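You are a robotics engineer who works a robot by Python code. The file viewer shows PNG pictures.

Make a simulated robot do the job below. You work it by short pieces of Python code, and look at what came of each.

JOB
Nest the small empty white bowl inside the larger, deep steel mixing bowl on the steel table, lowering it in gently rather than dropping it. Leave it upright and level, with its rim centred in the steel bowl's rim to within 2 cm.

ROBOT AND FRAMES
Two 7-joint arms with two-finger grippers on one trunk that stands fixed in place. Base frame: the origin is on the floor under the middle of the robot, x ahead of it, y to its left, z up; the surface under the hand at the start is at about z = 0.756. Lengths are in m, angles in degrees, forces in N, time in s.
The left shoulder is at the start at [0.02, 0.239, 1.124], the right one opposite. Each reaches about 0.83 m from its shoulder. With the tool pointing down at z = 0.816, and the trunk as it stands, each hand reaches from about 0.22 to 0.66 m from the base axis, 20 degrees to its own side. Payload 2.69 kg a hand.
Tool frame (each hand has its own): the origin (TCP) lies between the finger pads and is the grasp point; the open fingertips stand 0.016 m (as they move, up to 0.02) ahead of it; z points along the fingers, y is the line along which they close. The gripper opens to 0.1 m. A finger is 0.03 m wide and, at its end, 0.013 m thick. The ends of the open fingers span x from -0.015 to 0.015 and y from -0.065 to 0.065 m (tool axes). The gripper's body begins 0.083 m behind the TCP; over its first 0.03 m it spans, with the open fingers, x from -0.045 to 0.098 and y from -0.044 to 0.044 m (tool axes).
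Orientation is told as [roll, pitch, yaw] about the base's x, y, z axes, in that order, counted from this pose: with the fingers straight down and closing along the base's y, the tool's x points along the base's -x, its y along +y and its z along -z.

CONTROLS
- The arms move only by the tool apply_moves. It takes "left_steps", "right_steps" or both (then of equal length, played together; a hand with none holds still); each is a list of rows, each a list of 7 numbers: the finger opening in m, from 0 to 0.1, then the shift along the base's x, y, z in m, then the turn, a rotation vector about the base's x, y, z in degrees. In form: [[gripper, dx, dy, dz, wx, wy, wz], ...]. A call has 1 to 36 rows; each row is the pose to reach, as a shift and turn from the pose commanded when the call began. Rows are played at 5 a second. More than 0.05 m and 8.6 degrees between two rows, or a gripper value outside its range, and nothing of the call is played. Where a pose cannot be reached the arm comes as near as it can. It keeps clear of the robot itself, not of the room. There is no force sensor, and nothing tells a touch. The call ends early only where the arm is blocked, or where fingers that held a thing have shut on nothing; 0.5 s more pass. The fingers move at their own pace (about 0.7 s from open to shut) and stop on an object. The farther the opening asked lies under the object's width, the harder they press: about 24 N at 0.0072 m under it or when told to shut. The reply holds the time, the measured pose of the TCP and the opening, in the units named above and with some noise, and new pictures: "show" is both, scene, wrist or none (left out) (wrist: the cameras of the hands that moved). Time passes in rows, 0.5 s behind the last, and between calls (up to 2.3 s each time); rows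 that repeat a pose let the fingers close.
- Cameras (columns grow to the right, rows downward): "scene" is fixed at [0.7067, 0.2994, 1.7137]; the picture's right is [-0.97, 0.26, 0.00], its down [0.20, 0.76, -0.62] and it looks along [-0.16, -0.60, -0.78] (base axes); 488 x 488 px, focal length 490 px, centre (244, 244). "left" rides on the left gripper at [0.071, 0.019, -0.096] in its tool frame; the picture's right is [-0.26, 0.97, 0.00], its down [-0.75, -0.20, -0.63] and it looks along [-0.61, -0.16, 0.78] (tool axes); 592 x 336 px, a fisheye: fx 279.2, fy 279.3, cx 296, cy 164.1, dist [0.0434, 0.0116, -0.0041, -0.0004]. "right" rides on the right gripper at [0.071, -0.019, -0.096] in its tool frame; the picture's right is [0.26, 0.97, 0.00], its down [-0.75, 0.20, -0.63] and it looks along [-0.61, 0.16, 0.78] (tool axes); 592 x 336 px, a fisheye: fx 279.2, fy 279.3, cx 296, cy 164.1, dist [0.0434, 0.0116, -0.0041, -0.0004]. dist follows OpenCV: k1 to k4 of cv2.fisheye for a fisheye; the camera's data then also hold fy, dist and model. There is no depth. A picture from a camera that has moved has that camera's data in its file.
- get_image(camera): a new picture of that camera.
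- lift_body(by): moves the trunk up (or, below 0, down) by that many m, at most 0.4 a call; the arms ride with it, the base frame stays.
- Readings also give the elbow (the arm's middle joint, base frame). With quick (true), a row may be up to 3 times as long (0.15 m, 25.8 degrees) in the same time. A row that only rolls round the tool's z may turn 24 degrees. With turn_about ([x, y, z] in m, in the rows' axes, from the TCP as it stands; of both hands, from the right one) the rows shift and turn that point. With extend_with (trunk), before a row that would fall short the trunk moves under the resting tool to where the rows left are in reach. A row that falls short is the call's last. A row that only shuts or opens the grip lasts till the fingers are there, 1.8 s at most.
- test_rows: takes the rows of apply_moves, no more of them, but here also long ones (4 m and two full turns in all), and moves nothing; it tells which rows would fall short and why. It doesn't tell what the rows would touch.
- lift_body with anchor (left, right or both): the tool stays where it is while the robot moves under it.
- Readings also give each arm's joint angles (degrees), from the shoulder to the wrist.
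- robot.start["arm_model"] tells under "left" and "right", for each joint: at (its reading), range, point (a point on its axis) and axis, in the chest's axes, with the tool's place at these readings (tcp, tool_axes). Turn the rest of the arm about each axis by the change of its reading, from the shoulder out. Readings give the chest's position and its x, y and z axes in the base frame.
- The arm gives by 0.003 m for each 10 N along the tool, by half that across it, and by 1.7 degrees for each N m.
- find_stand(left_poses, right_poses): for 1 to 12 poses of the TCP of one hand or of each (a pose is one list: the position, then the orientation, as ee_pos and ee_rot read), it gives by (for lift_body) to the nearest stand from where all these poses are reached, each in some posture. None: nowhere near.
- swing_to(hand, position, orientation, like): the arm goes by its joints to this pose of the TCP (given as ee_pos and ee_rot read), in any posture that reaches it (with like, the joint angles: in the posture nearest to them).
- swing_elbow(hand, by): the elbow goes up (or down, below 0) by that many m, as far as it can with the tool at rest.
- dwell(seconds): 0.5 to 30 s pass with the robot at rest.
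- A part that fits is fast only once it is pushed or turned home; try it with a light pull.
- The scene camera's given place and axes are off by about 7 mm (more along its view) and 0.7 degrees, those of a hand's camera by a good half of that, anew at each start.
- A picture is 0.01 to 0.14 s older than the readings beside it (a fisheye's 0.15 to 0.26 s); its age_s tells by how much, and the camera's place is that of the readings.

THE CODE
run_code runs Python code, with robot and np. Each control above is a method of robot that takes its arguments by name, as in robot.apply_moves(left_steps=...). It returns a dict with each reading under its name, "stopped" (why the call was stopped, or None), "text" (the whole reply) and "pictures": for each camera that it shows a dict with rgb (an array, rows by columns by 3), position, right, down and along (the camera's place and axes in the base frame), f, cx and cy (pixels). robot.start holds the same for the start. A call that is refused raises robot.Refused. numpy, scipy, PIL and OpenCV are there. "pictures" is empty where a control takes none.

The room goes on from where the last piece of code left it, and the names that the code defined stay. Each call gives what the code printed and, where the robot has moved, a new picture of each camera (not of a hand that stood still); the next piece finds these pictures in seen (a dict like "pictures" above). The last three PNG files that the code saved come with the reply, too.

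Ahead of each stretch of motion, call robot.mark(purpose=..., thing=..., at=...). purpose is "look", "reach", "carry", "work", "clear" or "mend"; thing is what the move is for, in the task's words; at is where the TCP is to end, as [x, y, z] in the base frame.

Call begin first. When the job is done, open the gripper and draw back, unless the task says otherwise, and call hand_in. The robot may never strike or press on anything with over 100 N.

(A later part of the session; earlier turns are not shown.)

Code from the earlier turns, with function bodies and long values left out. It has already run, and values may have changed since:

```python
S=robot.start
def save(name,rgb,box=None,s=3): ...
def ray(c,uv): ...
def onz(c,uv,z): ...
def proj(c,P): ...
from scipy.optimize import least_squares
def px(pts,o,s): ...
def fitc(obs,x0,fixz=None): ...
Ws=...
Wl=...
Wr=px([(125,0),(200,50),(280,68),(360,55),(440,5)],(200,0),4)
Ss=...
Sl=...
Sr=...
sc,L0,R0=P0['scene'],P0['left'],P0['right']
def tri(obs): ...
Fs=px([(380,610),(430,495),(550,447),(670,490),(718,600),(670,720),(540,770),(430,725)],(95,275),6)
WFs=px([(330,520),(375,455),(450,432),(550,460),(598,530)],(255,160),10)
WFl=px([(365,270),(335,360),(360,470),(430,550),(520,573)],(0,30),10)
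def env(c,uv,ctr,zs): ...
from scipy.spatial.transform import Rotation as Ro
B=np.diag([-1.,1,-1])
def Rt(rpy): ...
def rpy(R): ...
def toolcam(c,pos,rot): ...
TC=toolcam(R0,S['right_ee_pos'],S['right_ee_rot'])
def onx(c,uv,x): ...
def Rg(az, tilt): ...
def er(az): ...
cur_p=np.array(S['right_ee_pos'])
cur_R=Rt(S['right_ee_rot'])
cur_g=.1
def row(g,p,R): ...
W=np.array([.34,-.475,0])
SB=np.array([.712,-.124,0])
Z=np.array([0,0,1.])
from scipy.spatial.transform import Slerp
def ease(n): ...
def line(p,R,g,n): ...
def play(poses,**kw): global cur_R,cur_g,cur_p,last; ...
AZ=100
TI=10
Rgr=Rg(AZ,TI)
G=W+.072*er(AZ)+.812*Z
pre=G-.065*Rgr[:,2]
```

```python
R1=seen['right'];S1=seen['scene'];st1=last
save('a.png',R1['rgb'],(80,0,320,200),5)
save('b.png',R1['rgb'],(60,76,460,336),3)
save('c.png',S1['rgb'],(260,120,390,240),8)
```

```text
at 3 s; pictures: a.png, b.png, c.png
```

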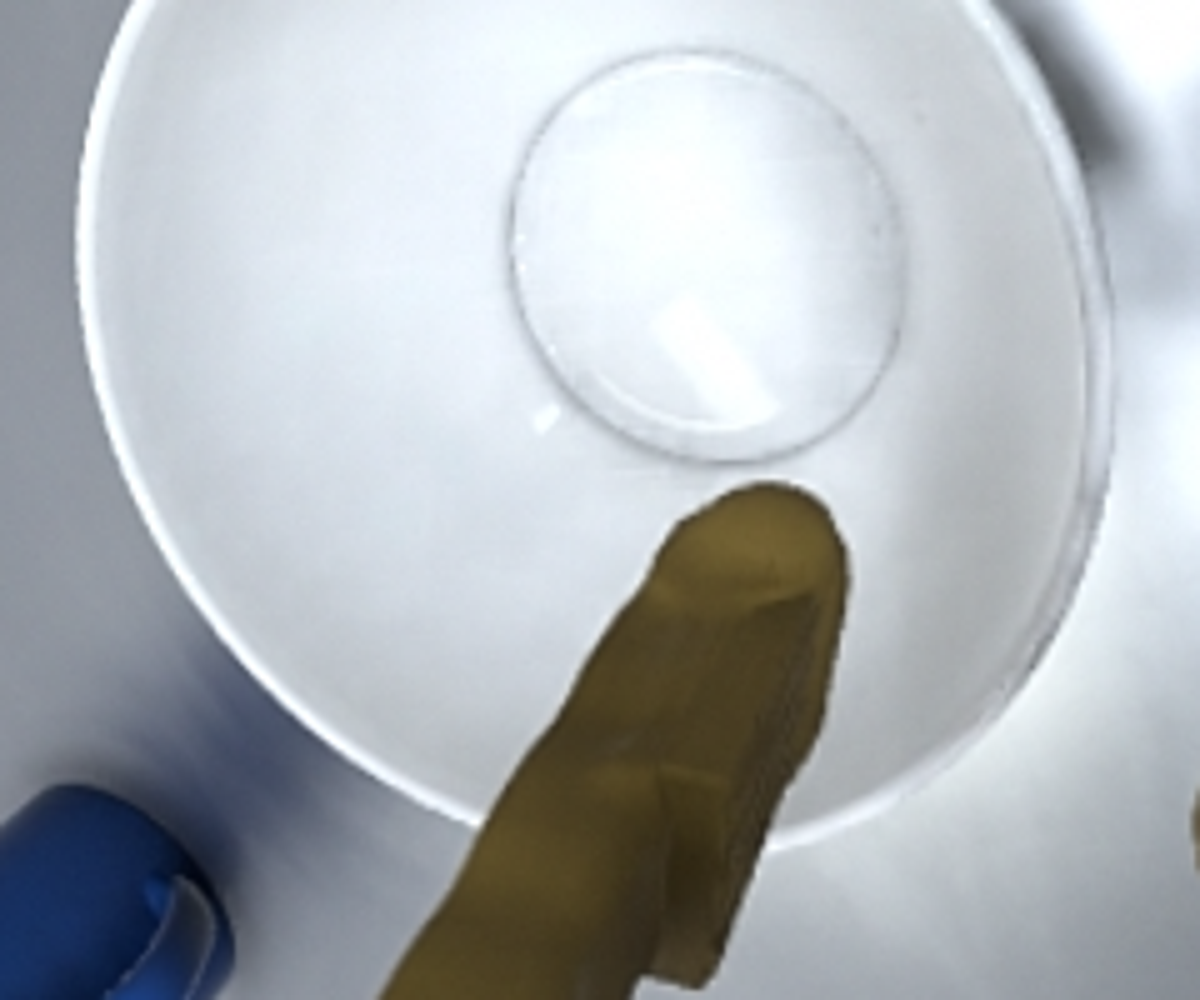

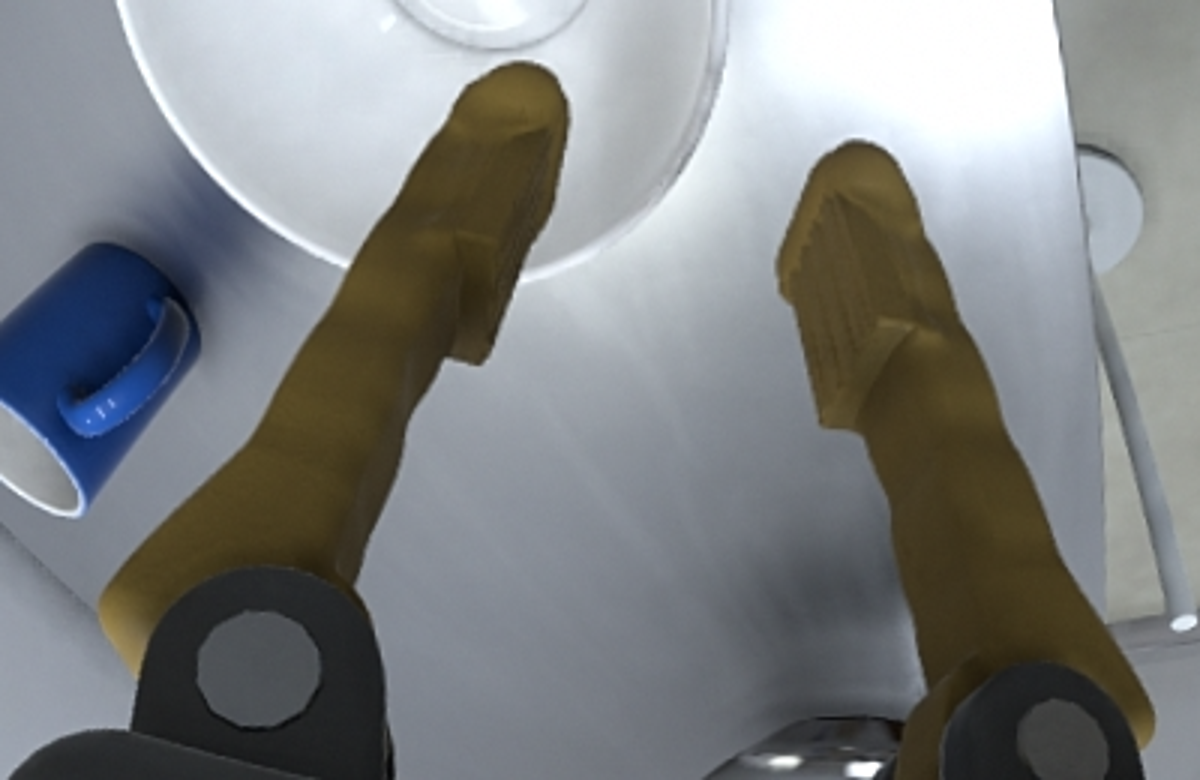

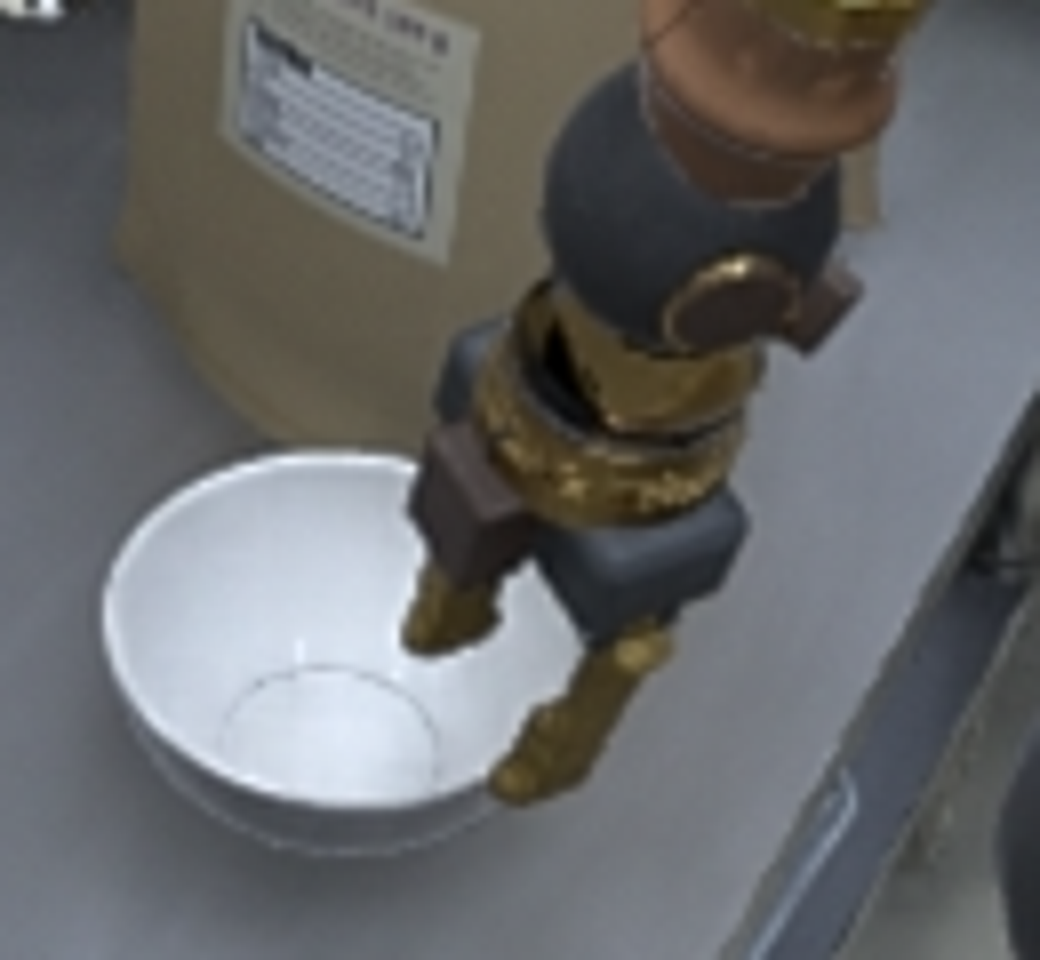

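```python
np.set_printoptions(precision=4,suppress=True,linewidth=150)
W1=px([(130,0),(92,100),(75,240),(88,380),(130,510),(210,635),(320,745),(470,822),(790,850),(900,798),(1005,710),(1080,590),(1113,420),(1105,260),(1065,115),(995,2)],(80,0),5)
F1=px([(510,230),(545,120),(620,60),(700,48),(800,85),(880,175),(905,280),(880,375),(810,443),(720,462),(620,432),(545,355)],(80,0),5)
print(fitc([(R1,W1),(R0,Wr)],[.34,-.475,.818,.077]))
print(fitc([(R1,W1),(R0,Wr),(L0,Wl)],[.34,-.475,.818,.077]))
for z in (.812,.816,.82,.824): print(z,fitc([(R1,W1)],[.34,-.475,z,.077],z)[0],fitc([(L0,Wl)],[.34,-.475,z,.077],z)[0])
for z in (.756,.76,.764,.768): print(z,fitc([(R1,F1)],[.34,-.475,z,.035],z)[0])
TC1=toolcam(R1,st1['right_ee_pos'],st1['right_ee_rot'])
o=(60,76)
# symmetric pairs
for name,pr in dict(padback=[(497,240),(880,318)],padbackfar=[(483,363),(822,425)],padfront=[(548,130),(835,197)],tip=[(525,62),(860,141)],heel=[(98,607),(1155,715)],disc=[(258,668),(1062,742)]).items():
    for x in ((.01,.015) if name!='padbackfar' else (-.01,-.015)): print(name,onx(TC1,px(pr,o,3),x).round(4).tolist())
print('outer',onx(TC1,px([(525,62),(462,95),(440,135),(375,230),(320,320),(250,440),(170,520),(98,607),(135,675)],o,3),.01))
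print('outerR',onx(TC1,px([(860,141),(905,175),(925,240),(965,330),(1005,430),(1060,555),(1120,650),(1155,715)],o,3),.01))
print('rim width',onz(R1,px([(1083,400),(1113,400),(75,240),(98,240)],(80,0),5),.818))
```

```text
(array([ 0.341 , -0.472 ,  0.8257,  0.0748]), array([-1.5, -1.4, -1.3, -0.1,  1.4,  1.5,  1.7, -0.7, -0.3, -0.9, -0.2,  0.5,  0.2,  0.8,  1.5,  0.9,  0.5,  0.6,  0.6, -0.7, -3. ]))
(array([ 0.3411, -0.4728,  0.8211,  0.0766]), array([-0.9, -0.2,  0.7,  2.6,  4.6,  4.9,  5.2,  2.4,  1.1, -0.3, -0.5, -0.5, -1.4, -1.3, -0.8, -1.5, -0.8, -0.5, -0.4, -1.5, -3.7,  2.2,  1.7,
        1.8,  2.1,  1.4,  0.3, -1.4, -2.1, -2.6, -3.6, -3.8, -3.5, -0.7, -0.2,  1.1]))
0.812 [ 0.3494 -0.4778  0.812   0.0819] [ 0.3389 -0.483   0.812   0.0778]
0.816 [ 0.347  -0.476   0.816   0.0798] [ 0.3391 -0.4776  1.8225  0.077 ]
0.82 [ 0.3446 -0.4742  0.8199  0.0777] [ 0.3393 -0.4721  0.82    0.0762]
0.824 [ 0.3422 -0.4725  0.8161  0.0757] [ 0.3396 -0.4666  0.8259  0.0754]
0.756 [ 0.346  -0.4754  0.7523  0.0361]
0.76 [ 0.3443 -0.4741  0.7598  0.0355]
0.764 [ 0.3426 -0.4728  0.764   0.0348]
0.768 [ 0.3408 -0.4715  0.768   0.0341]
padback [[0.01, -0.0275, -0.0195], [0.01, 0.0196, -0.0195]]
padback [[0.015, -0.0268, -0.0257], [0.015, 0.0165, -0.0256]]
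padbackfar [[-0.01, -0.0273, -0.0204], [-0.01, 0.0192, -0.0203]]
padbackfar [[-0.015, -0.0278, -0.0158], [-0.015, 0.0215, -0.0157]]
padfront [[0.01, -0.0256, 0.0066], [0.01, 0.0168, 0.0059]]
padfront [[0.015, -0.025, -0.0017], [0.015, 0.0139, -0.0023]]
tip [[0.01, -0.0325, 0.0256], [0.01, 0.0239, 0.0253]]
tip [[0.015, -0.0314, 0.0158], [0.015, 0.0204, 0.0155]]
heel [[0.01, -0.0497, -0.0721], [0.01, 0.0416, -0.0701]]
heel [[0.015, -0.0472, -0.074], [0.015, 0.0367, -0.0722]]
disc [[0.01, -0.036, -0.0732], [0.01, 0.0297, -0.0724]]
disc [[0.015, -0.0346, -0.075], [0.015, 0.0258, -0.0742]]
outer [[ 0.01   -0.0325  0.0256]
 [ 0.01   -0.0392  0.0113]
 [ 0.01   -0.0394 -0.0003]
 [ 0.01   -0.0413 -0.0222]
 [ 0.01   -0.0423 -0.0376]
 [ 0.01   -0.0435 -0.0535]
 [ 0.01   -0.0471 -0.0631]
 [ 0.01   -0.0497 -0.0721]
 [ 0.01   -0.0447 -0.0764]]
outerR [[ 0.01    0.0239  0.0253]
 [ 0.01    0.0306  0.0177]
 [ 0.01    0.0302  0.0001]
 [ 0.01    0.0319 -0.0185]
 [ 0.01    0.0332 -0.0351]
 [ 0.01    0.0354 -0.0519]
 [ 0.01    0.0396 -0.063 ]
 [ 0.01    0.0416 -0.0701]]
rim width [[ 0.3142 -0.407   0.818 ]
 [ 0.3125 -0.4039  0.818 ]
 [ 0.3532 -0.5524  0.818 ]
 [ 0.3516 -0.5477  0.818 ]]
at 3 s; pictures: none, as the robot has not moved
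```

```python
W=np.array([.342,-.4702,0]);TI=8
Rgr=Rg(AZ,TI)
G=W+.0713*er(AZ)+.8105*Z
robot.mark(purpose='reach',thing='small white bowl',at=list(map(float,G)))
ps=line(G,Rgr,.036,6)+[(0.,G,Rgr)]
play(ps)
```

```text
clock: 5.4
left_ee_pos: [0.4306, 0.0181, 1.0947]
left_ee_rot: [0.2, 0.1, 0.0]
left_grip_width: 0.0999
left_joint angles: [154.9, -7.4, 32.9, 89.2, -9.1, -65.4, 36.6]
left_elbow: [0.1755, 0.1806, 1.4016]
right_ee_pos: [0.3279, -0.4009, 0.8107]
right_ee_rot: [-8.7, 0.0, 10.1]
right_grip_width: 0.0095
right_joint angles: [131.7, 12.2, -20.3, 126.9, -18.5, 1.6, -13.6]
right_elbow: [0.2733, -0.3174, 1.3129]
right joints allow a turn about the tool's z of: [280.0, -220.0]
trunk travel left (down, up): [-0.351, 0.339]
chest position: [0.0206, -0.0002, 1.1231]
chest axes: [[0.9999, 0.0001, -0.0173], [-0.0001, 1.0, 0.0001], [0.0173, -0.0001, 0.9999]]
at 5 s; pictures: scene, right
```

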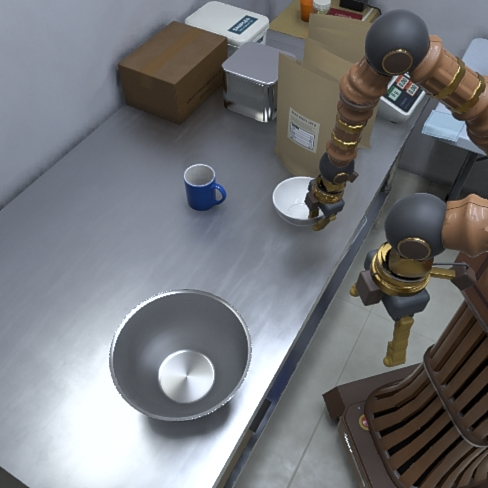

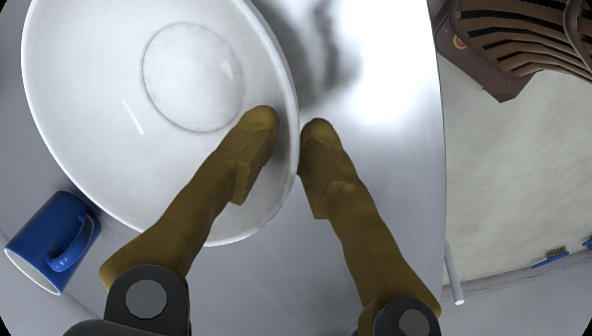

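```python
R2=robot.get_image(camera='right')['pictures']['right'];S2=seen['scene'];st2=last
save('a.png',R2['rgb'],(0,0,380,270),3)
save('c.png',S2['rgb'],(260,130,390,250),8)
```

```text
at 5 s; pictures: a.png, c.png
```

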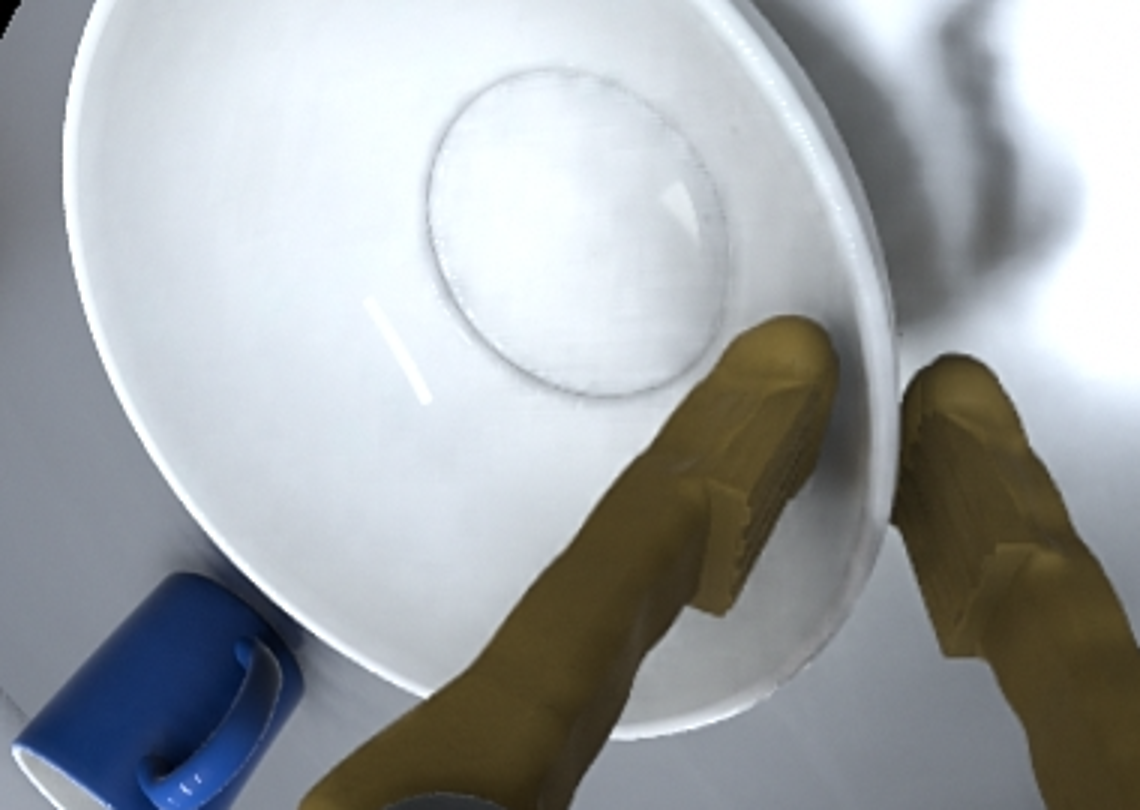

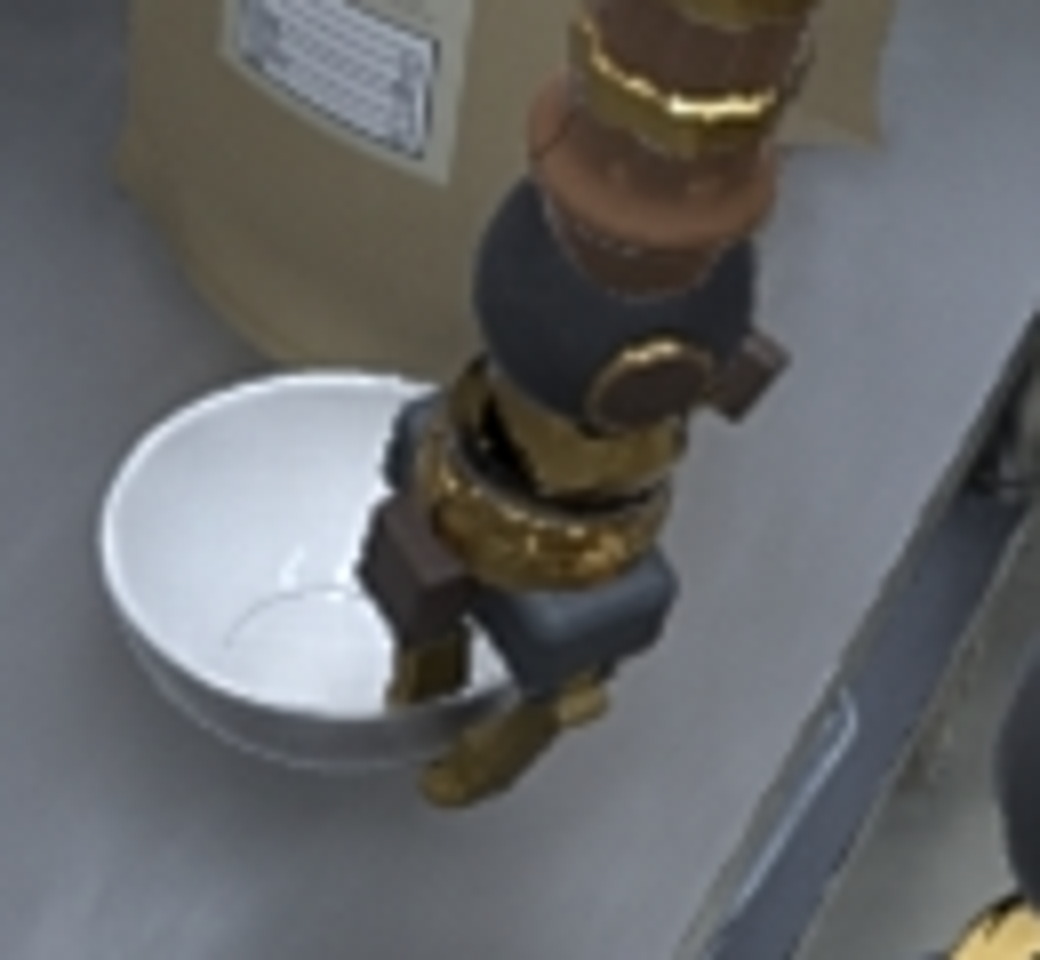

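```python
W2=px([(88,2),(66,90),(63,190),(80,310),(125,430),(200,540),(300,628),(420,697),(625,741),(710,728),(790,680),(855,600),(893,500),(897,380),(885,280),(845,165),(795,70),(750,2)],(0,0),3)
F2=px([(428,200),(450,120),(500,78),(555,68),(630,92),(695,160),(728,250),(720,330),(660,388),(600,397),(520,370),(455,300)],(0,0),3)
def bowlfit(c,rim,flo,x0,Rr=.077,Rf=.035,H=.058,free=False):
    def res(p):
        n=np.array([p[3],p[4],1.]);n/=np.linalg.norm(n);out=[]
        h,rf=(p[5],p[6]) if free else (H,Rf)
        for uv,ctr,r in ((rim,p[:3],Rr),(flo,p[:3]-h*n,rf)):
            if uv is None: continue
            d=ray(c,uv);t=((ctr-c['position'])@n)/(d@n);Q=c['position']+d*t[:,None]
            out.append((np.linalg.norm(Q-ctr,axis=1)-r)*1000)
        return np.concatenate(out)
    r=least_squares(res,list(x0)+[0,0]+([H,Rf] if free else []));return r.x,np.round(np.std(r.fun),2)
for fr in (False,True):
    print(bowlfit(R1,W1,F1,[.34,-.47,.82],free=fr));print(bowlfit(R2,W2,F2,[.34,-.47,.82],free=fr))
up=G+np.array([0.005,0.02,0.09])
robot.mark(purpose='carry',thing='small white bowl',at=[0.647,-0.128,0.813])
play(line(up,Rgr,0.,8))
```

```text
(array([ 0.3418, -0.4741,  0.8214, -0.0258, -0.0119]), np.float64(0.77))
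(array([ 0.3416, -0.4746,  0.8227, -0.0223, -0.0287]), np.float64(1.12))
(array([ 0.3442, -0.4737,  0.8188, -0.0324,  0.0277,  0.0638,  0.0359]), np.float64(0.47))
(array([ 0.3431, -0.4745,  0.8219, -0.0243, -0.0145,  0.0618,  0.0355]), np.float64(0.79))
clock: 7.5
left_ee_pos: [0.4307, 0.018, 1.0946]
left_ee_rot: [0.2, 0.1, 0.0]
left_grip_width: 0.0999
left_joint angles: [154.9, -7.4, 32.9, 89.2, -9.1, -65.4, 36.6]
left_elbow: [0.1777, 0.1813, 1.3992]
right_ee_pos: [0.3303, -0.3822, 0.8976]
right_ee_rot: [-7.6, 0.2, 10.1]
right_grip_width: 0.0058
right_joint angles: [149.8, 9.4, -19.8, 131.4, -18.1, -13.0, -14.2]
right_elbow: [0.2027, -0.3026, 1.3813]
right joints allow a turn about the tool's z of: [210.0, -210.0]
trunk travel left (down, up): [-0.351, 0.339]
chest position: [0.0207, -0.0003, 1.1231]
chest axes: [[0.9998, 0.0, -0.0174], [0.0, 1.0, 0.0002], [0.0174, -0.0002, 0.9998]]
at 8 s; pictures: scene, right
```

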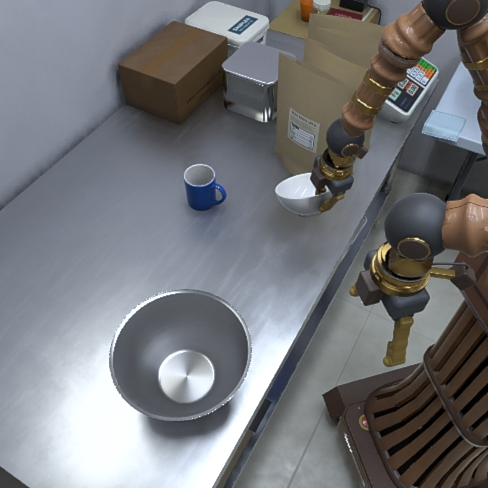

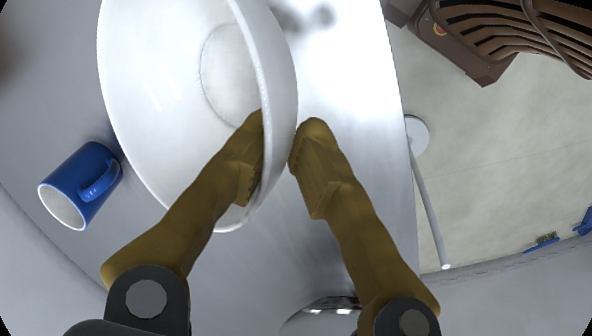

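```python
R3=robot.get_image(camera='right')['pictures']['right'];S3=seen['scene'];st3=last
save('a.png',R3['rgb'],(70,0,370,260),4)
save('c.png',S3['rgb'],(260,120,390,240),8)
```

```text
at 8 s; pictures: a.png, c.png
```

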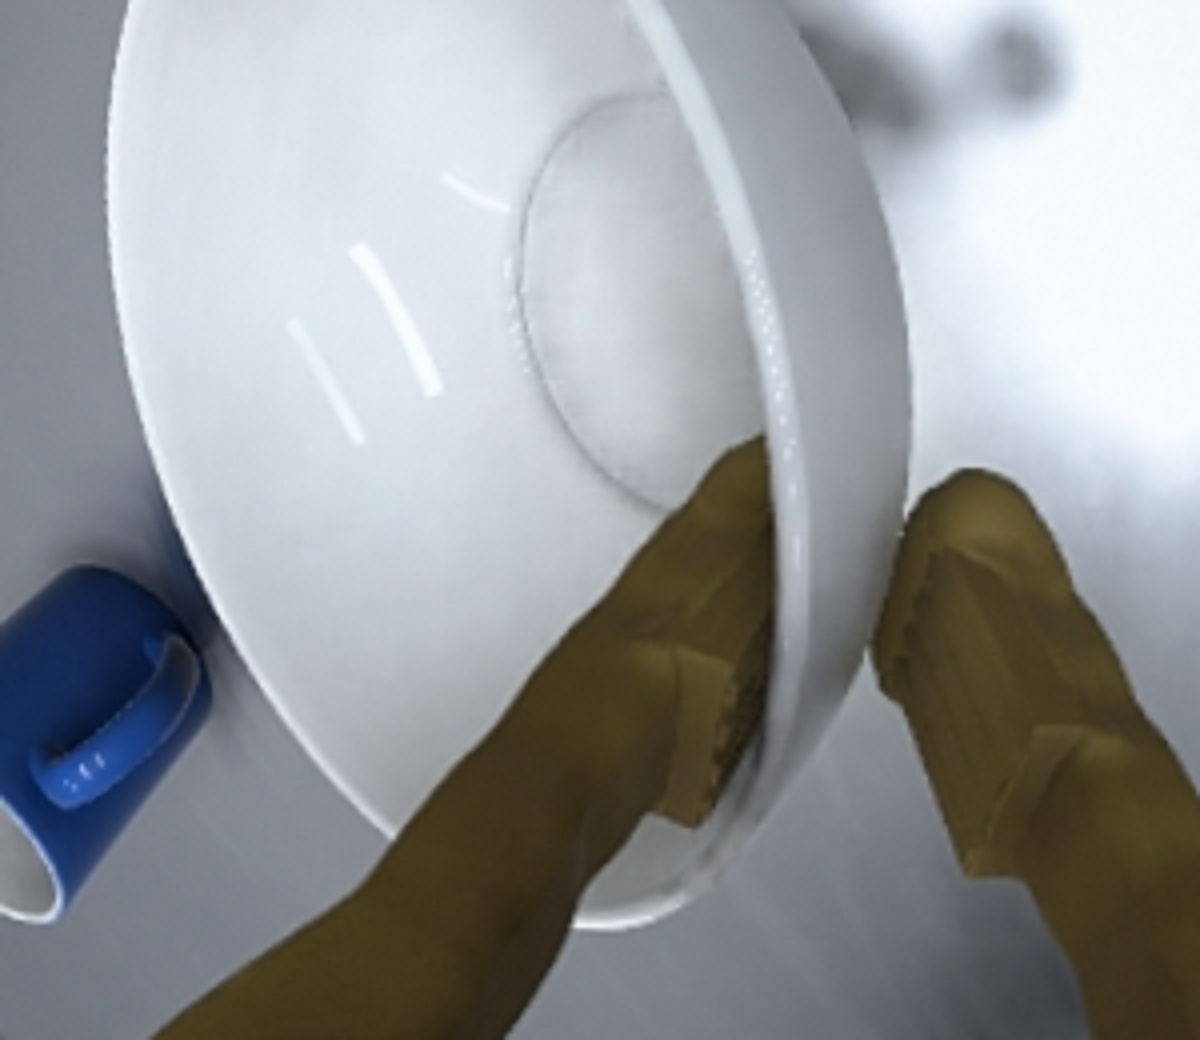

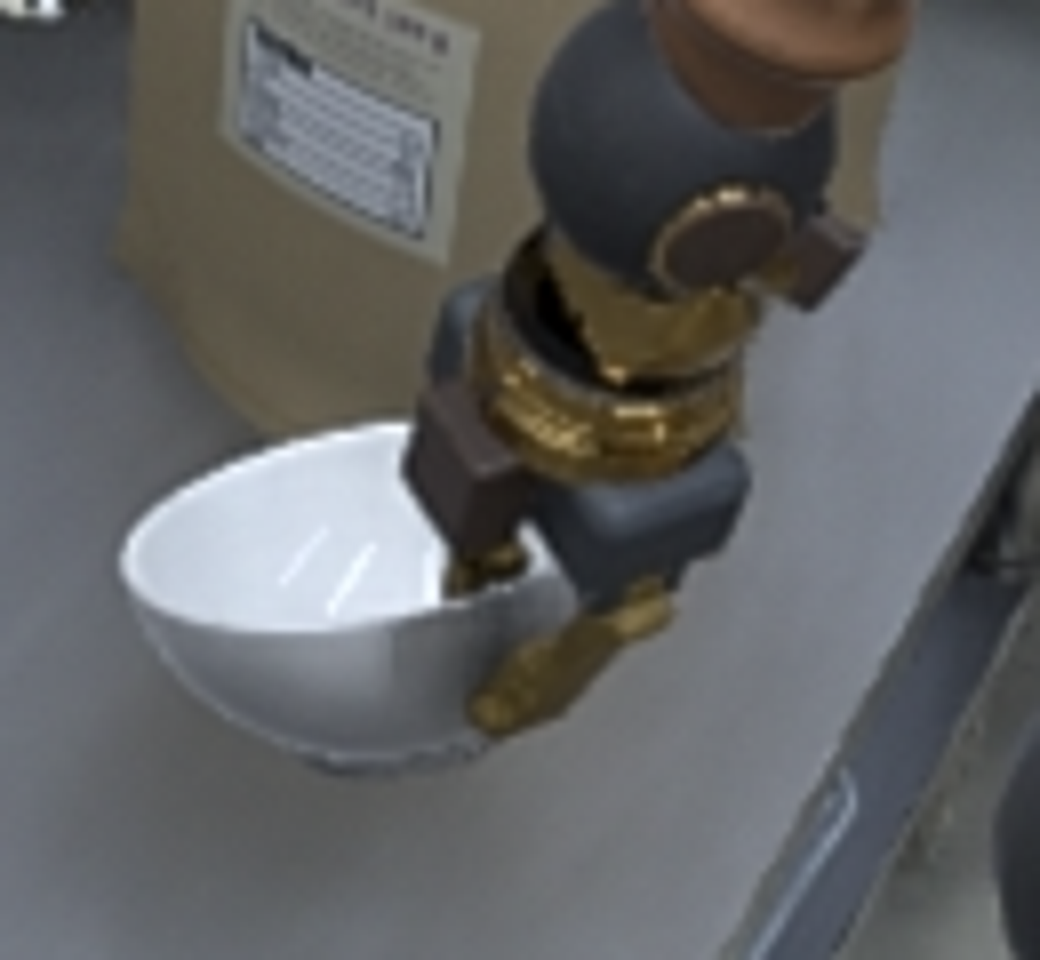

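```python
W3=px([(125,2),(108,100),(107,230),(122,360),(160,490),(215,610),(300,745),(385,835),(600,931),(660,918),(715,880),(775,790),(805,680),(810,560),(798,400),(765,260),(720,125),(665,2)],(70,0),4)
F3=px([(660,92),(595,110),(545,170),(520,280),(535,370),(580,450),(650,505)],(70,0),4)
def intool(p,st):
    R=Rt(st['right_ee_rot']);n=np.array([p[3],p[4],1.]);n/=np.linalg.norm(n)
    return R.T@(p[:3]-st['right_ee_pos']),R.T@n
p2,e=bowlfit(R2,W2,F2,[.34,-.47,.82],H=.06,Rf=.0353);print(p2,e)
p3,e=bowlfit(R3,W3,F3,[.34,-.45,.88],H=.06,Rf=.0353);print(p3,e,np.degrees(np.arctan(np.hypot(*p3[3:5]))))
for p,st in ((p2,st2),(p3,st3)):
    c,n=intool(p,st);u=np.array([0,1.,0]);u-=n*(u@n);u/=np.linalg.norm(u)
    print('ctr',c,'n',n,'near rim',c+.077*u,'pinch',c+.0695*u-.024*n,np.degrees(np.arctan2(n[1],-n[2])))
```

```text
[ 0.3424 -0.4746  0.8223 -0.0229 -0.0213] 0.88
[ 0.347  -0.4554  0.8828  0.0842 -0.4833] 0.51 26.13204682090166
ctr [-0.0014 -0.076  -0.0001] n [ 0.0263 -0.1679 -0.9855] near rim [-0.001  -0.0001 -0.013 ] pinch [-0.0017 -0.0034  0.0119] -9.66844758473215
ctr [-0.0036 -0.0724  0.0246] n [ 0.0048 -0.5553 -0.8316] near rim [-0.0034 -0.0083 -0.0182] pinch [-0.0035 -0.0012  0.0059] -33.732169612962075
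at 8 s; pictures: none, as the robot has not moved
```

```python
def sm(t): t=np.clip(t,0,1);return t*t*(3-2*t)
A1=185
hov=SB+.062*er(A1)+.955*Z
N=20;ps=[]
for i in range(1,N+1):
    t=i/N;s=sm(t/.95)
    p=cur_p+(hov-cur_p)*s
    p[2]=cur_p[2]+(1.0-cur_p[2])*sm(t/.5)+(hov[2]-1.0)*sm((t-.75)/.25)
    ps.append((0.,p,Rg(AZ+(A1-AZ)*s,TI+(19-TI)*sm(t/.5))))
tr=robot.test_rows(right_steps=[row(*q) for q in ps])['text'];print(tr)
if 'every row' in tr:
    robot.mark(purpose='carry',thing='small white bowl',at=[0.647,-0.128,0.813])
    play(ps)
    R4=seen4=robot.get_image(camera='right')['pictures']['right'];S4=robot.get_image(camera='scene')['pictures']['scene'];L4=robot.get_image(camera='left')['pictures']['left'];st4=last
    save('a.png',R4['rgb'],(0,0,450,336),3)
    save('b.png',S4['rgb'],(95,255,290,440),6)
    save('c.png',L4['rgb'],(130,120,360,336),5)
```

```text
every row is in reach
clock: 11.9
left_ee_pos: [0.4308, 0.0181, 1.0947]
left_ee_rot: [0.2, 0.1, 0.0]
left_grip_width: 0.0999
left_joint angles: [155.0, -7.4, 32.9, 89.2, -9.1, -65.4, 36.6]
left_elbow: [0.176, 0.1838, 1.402]
right_ee_pos: [0.6473, -0.1305, 0.9547]
right_ee_rot: [-18.5, 0.0, 94.8]
right_grip_width: 0.0058
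right_joint angles: [122.9, 1.3, 23.2, 65.7, -32.1, -43.4, -65.7]
right_elbow: [0.3095, -0.2345, 1.2777]
right joints allow a turn about the tool's z of: [190.0, -110.0]
trunk travel left (down, up): [-0.351, 0.339]
chest position: [0.021, -0.0003, 1.1231]
chest axes: [[0.9998, 0.0, -0.0176], [0.0, 1.0, 0.0002], [0.0176, -0.0002, 0.9998]]
at 12 s; pictures: scene, right, a.png, b.png, c.png
```

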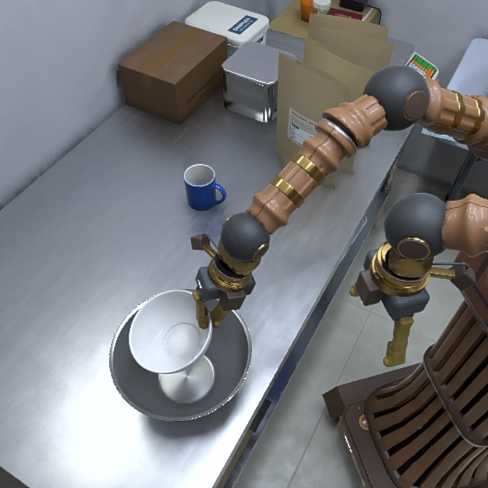

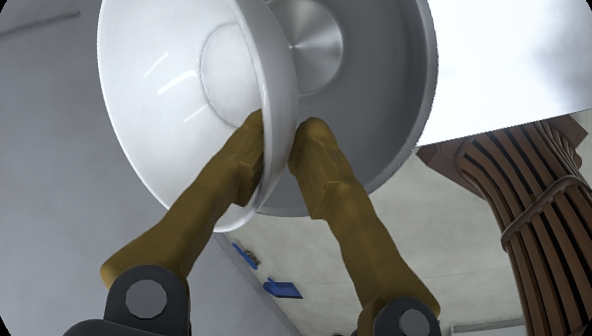

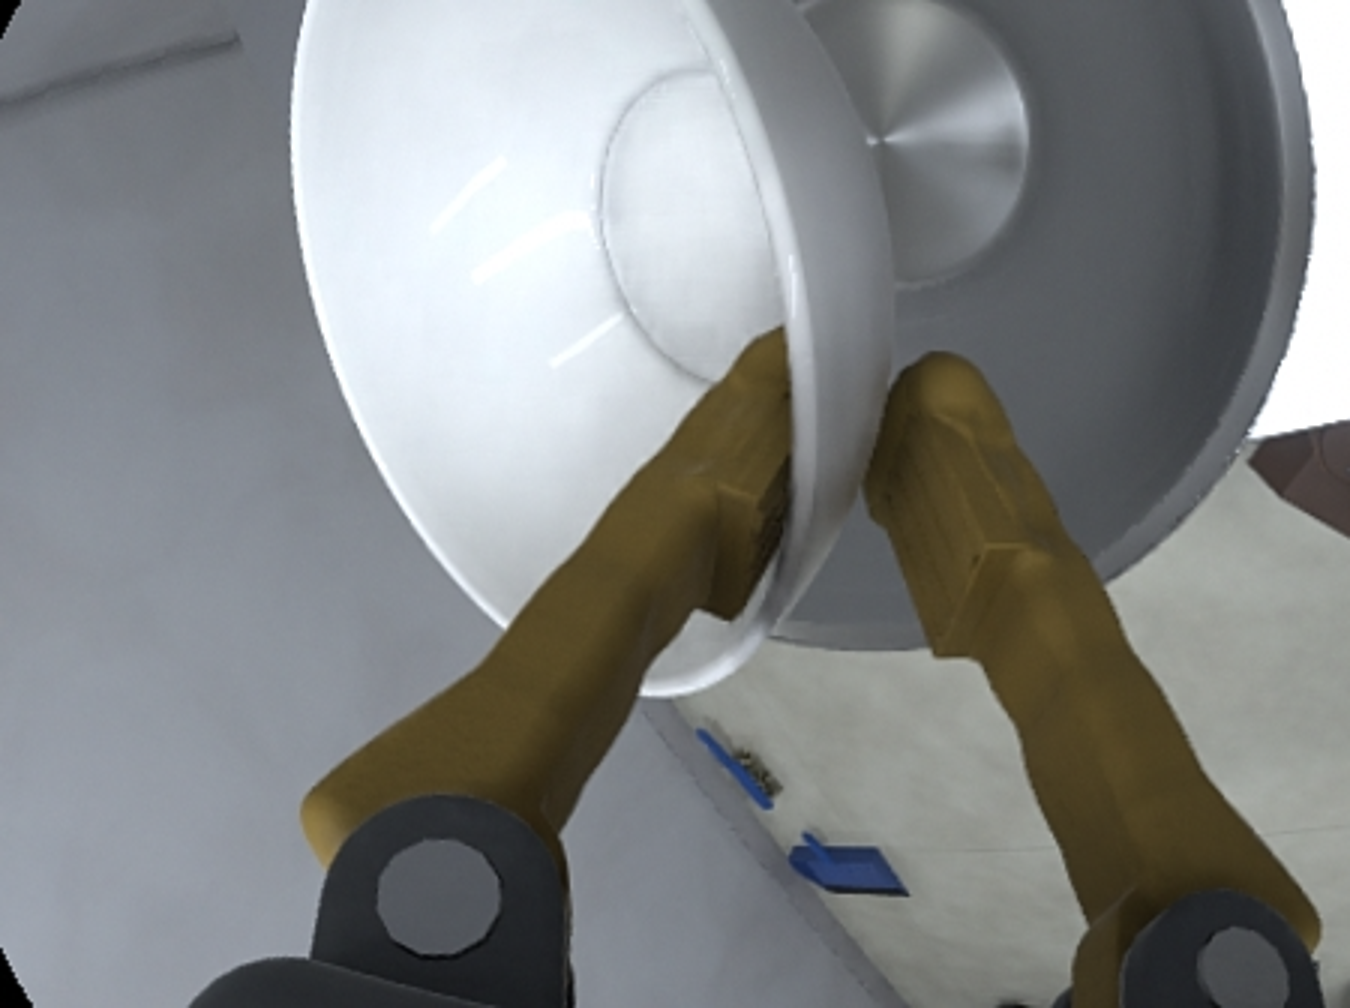

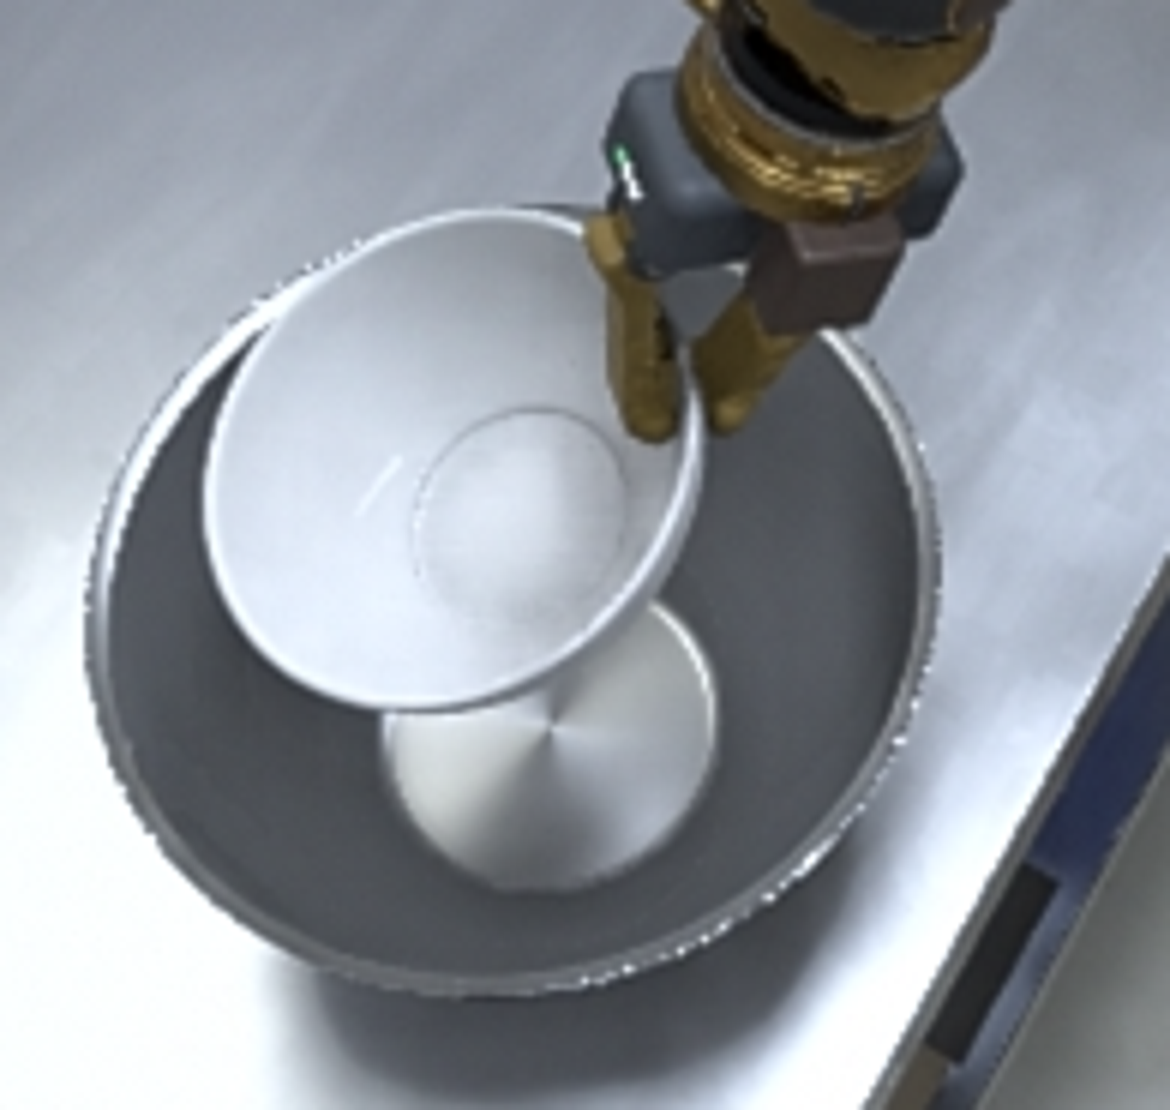

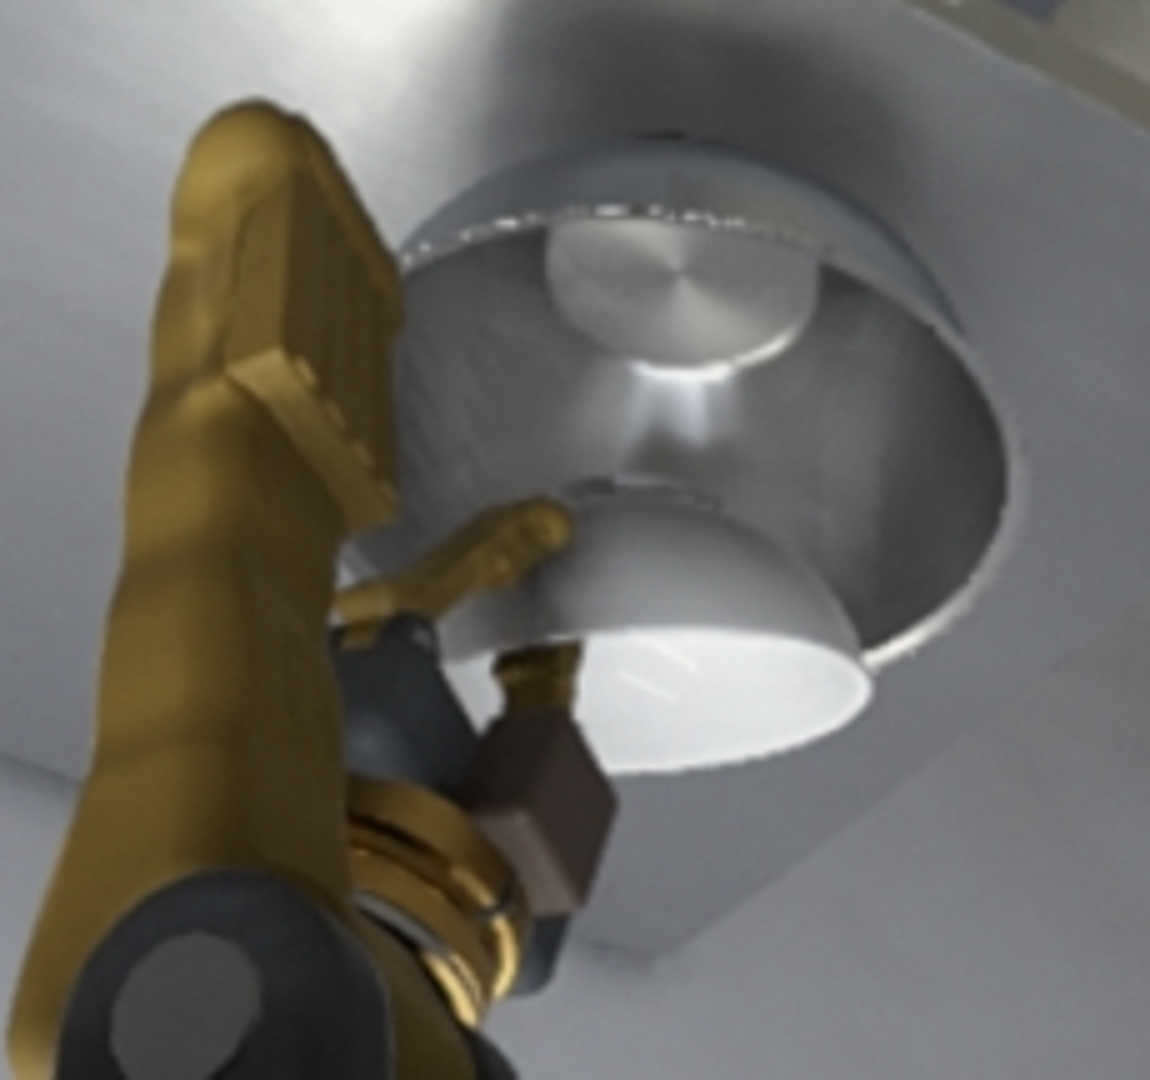

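```python
S4r=px([(1282,2),(1305,90),(1314,200),(1303,310),(1270,405),(1225,480),(1170,540),(1110,582),(930,649),(860,651),(780,642)],(0,0),3)
S4i=px([(1247,2),(1272,90),(1283,200),(1270,310),(1240,400),(1190,470),(1140,522),(1090,560),(915,622),(850,626)],(0,0),3)
S4c=px([(877,141)],(0,0),3)
S4f=px([(960,2),(1005,45),(1028,125),(1018,200),(975,260),(905,287)],(0,0),3)
W4r=px([(305,2),(292,90),(293,190),(308,300),(338,395),(385,490),(440,565),(500,628),(660,698),(705,688),(750,655),(790,590),(815,500),(818,400),(808,290),(785,195),(750,90),(712,2)],(0,0),3)
F4r=px([(705,70),(655,82),(617,130),(601,210),(612,280),(648,340),(700,380)],(0,0),3)
W4s=px([(203,500),(222,385),(280,300),(370,237),(490,208),(580,228),(695,400),(685,490),(635,595),(545,675),(420,714),(320,695),(240,620)],(95,255),6)
F4s=px([(416,535),(440,460),(490,418),(550,408),(600,428),(628,490),(612,555)],(95,255),6)
W4l=px([(450,662),(590,632),(700,625),(800,640),(860,665),(872,690),(840,725),(760,755),(640,773)],(130,120),5)
Scs=px([(552,607)],(95,275),6);Scl=px([(570,278)],(185,135),7)
def adj(c,o):
    M=np.c_[c['right'],c['down'],c['along']];d=dict(c)
    d['position']=c['position']+M@o[:3];M2=M@Ro.from_rotvec(o[3:]).as_matrix()
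    d['right'],d['down'],d['along']=M2.T;return d
def cres(c,uv,ctr,n,r,tube=0.):
    # angular distance (px) of rays from a ring (outer outline of a tube)
    a=np.cross(n,[1,0,0]);a/=np.linalg.norm(a);b=np.cross(n,a)
    d=ray(c,uv);t=((ctr-c['position'])@n)/(d@n);Q=c['position']+d*t[:,None]-ctr
    rr=np.linalg.norm(Q,axis=1);u=Q/rr[:,None];tg=np.cross(n,u);m=np.cross(tg,d);m/=np.linalg.norm(m,axis=1,keepdims=True)
    return ((rr-r)*np.abs((m*u).sum(1))-tube)/t*c['f']
pairs1=dict(padback=[(497,240),(880,318)],padbackfar=[(483,363),(822,425)],padfront=[(548,130),(835,197)],disc=[(258,668),(1062,742)])
def res(p):
    os_,ol,orr=p[:6],p[6:12],p[12:18]
    sx,sy,sz,sR,sf,sfR=p[18:24]; wx,wy,wz,wR,wH,wF=p[24:30]; c4=p[30:33];n4=np.array([p[33],p[34],1]);n4=n4/np.linalg.norm(n4)
    tb=p[35]
    s,l0,l4=adj(sc,os_),adj(L0,ol),adj(L4,ol);r0,r1,r4=[adj(c,orr) for c in(R0,R1,R4)]
    o=[os_/[.005,.005,.01,.008,.008,.008],ol/[.003,.003,.005,.005,.005,.005],orr/[.003,.003,.005,.005,.005,.005],[(sf-.759)/.003]]
    C=np.array([sx,sy,sz]);F=np.array([sx,sy,sf]);Wc=np.array([wx,wy,wz])
    for c,uv in((s,Ss),(l0,Sl),(r0,Sr),(r4,S4r)):o.append(cres(c,uv,C,Z,sR,tb)/.6)
    o.append(cres(r4,S4i,C,Z,sR,-tb)/1.)
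    for c,uv in((s,Fs),(r4,S4f)):o.append(cres(c,uv,F,Z,sfR)/.8)
    for c,uv in((s,Scs),(l0,Scl),(r4,S4c)):o.append((proj(c,F)-uv)[0]/.5)
    for c,uv in((s,Ws),(l0,Wl),(r0,Wr),(r1,W1)):o.append(cres(c,uv,Wc,Z,wR,.002)/.6)
    for c,uv in((s,WFs),(l0,WFl),(r1,F1)):o.append(cres(c,uv,Wc-wH*Z,Z,wF)/.6)
    for c,uv in((s,W4s),(l4,W4l),(r4,W4r)):o.append(cres(c,uv,c4,n4,wR,.002)/.8)
    for c,uv in((s,F4s),(r4,F4r)):o.append(cres(c,uv,c4-wH*n4,n4,wF)/.6)
    t=adj(TC1,orr)
    for i,(k,pr) in enumerate(pairs1.items()):
        q=p[36+3*i:39+3*i];o.append((proj(t,[q*[1,-1,1],q])-px(pr,(60,76),3)).ravel()/1.)
    o.append([(p[36]+p[39])/.0005,(p[37]-p[40])/.0005,(p[38]-p[41])/.0005])
    return np.concatenate(o)
x0=np.r_[np.zeros(18),.712,-.124,.877,.129,.759,.058,.342,-.47,.82,.075,.06,.035,.72,-.124,.95,.25,0,.003,.01,.023,-.02,-.01,.023,-.02,.01,.021,.006,.012,.03,-.074]
r=least_squares(res,x0,x_scale=.001,loss='soft_l1');p=BA=r.x
sd=np.sqrt(np.diag(np.linalg.inv(r.jac.T@r.jac)))
print('rms',np.std(r.fun))
for nm,sl_ in (('scene',slice(0,6)),('left',slice(6,12)),('right',slice(12,18)),('steel',slice(18,24)),('white',slice(24,30)),('held',slice(30,36)),('fing',slice(36,48))): print(nm,p[sl_],sd[sl_])
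print(intool(p[30:35],st4))
```

```text
rms 0.8468082133219191
scene [-0.0016  0.0024  0.0135 -0.0099  0.009  -0.0011] [0.0033 0.0038 0.0035 0.0032 0.0032 0.0036]
left [ 0.0012  0.0003  0.0008  0.0046 -0.0004 -0.0021] [0.0016 0.0017 0.0021 0.0029 0.0033 0.0025]
right [0.0029 0.0011 0.0002 0.0061 0.0089 0.004 ] [0.0005 0.0016 0.002  0.0026 0.0031 0.0033]
steel [ 0.7061 -0.1195  0.8781  0.1257  0.7595  0.0559] [0.001  0.0011 0.0021 0.0006 0.0023 0.0005]
white [ 0.3392 -0.4676  0.8226  0.0728  0.0574  0.0343] [0.0012 0.0008 0.0022 0.0003 0.0004 0.0002]
held [ 0.7187 -0.123   0.9536  0.2942  0.0378  0.0035] [0.0009 0.0013 0.0021 0.0047 0.0045 0.0002]
fing [ 0.0104  0.0236 -0.0195 -0.0104  0.0235 -0.0195  0.0095  0.0217  0.0081  0.0112  0.0322 -0.0734] [0.0004 0.0005 0.0023 0.0005 0.0005 0.0023 0.0016 0.0007 0.0036 0.0013 0.0008 0.0021]
(array([-0.0015, -0.0677,  0.0238]), array([-0.0125, -0.5736, -0.819 ]))
at 12 s; pictures: none, as the robot has not moved
```

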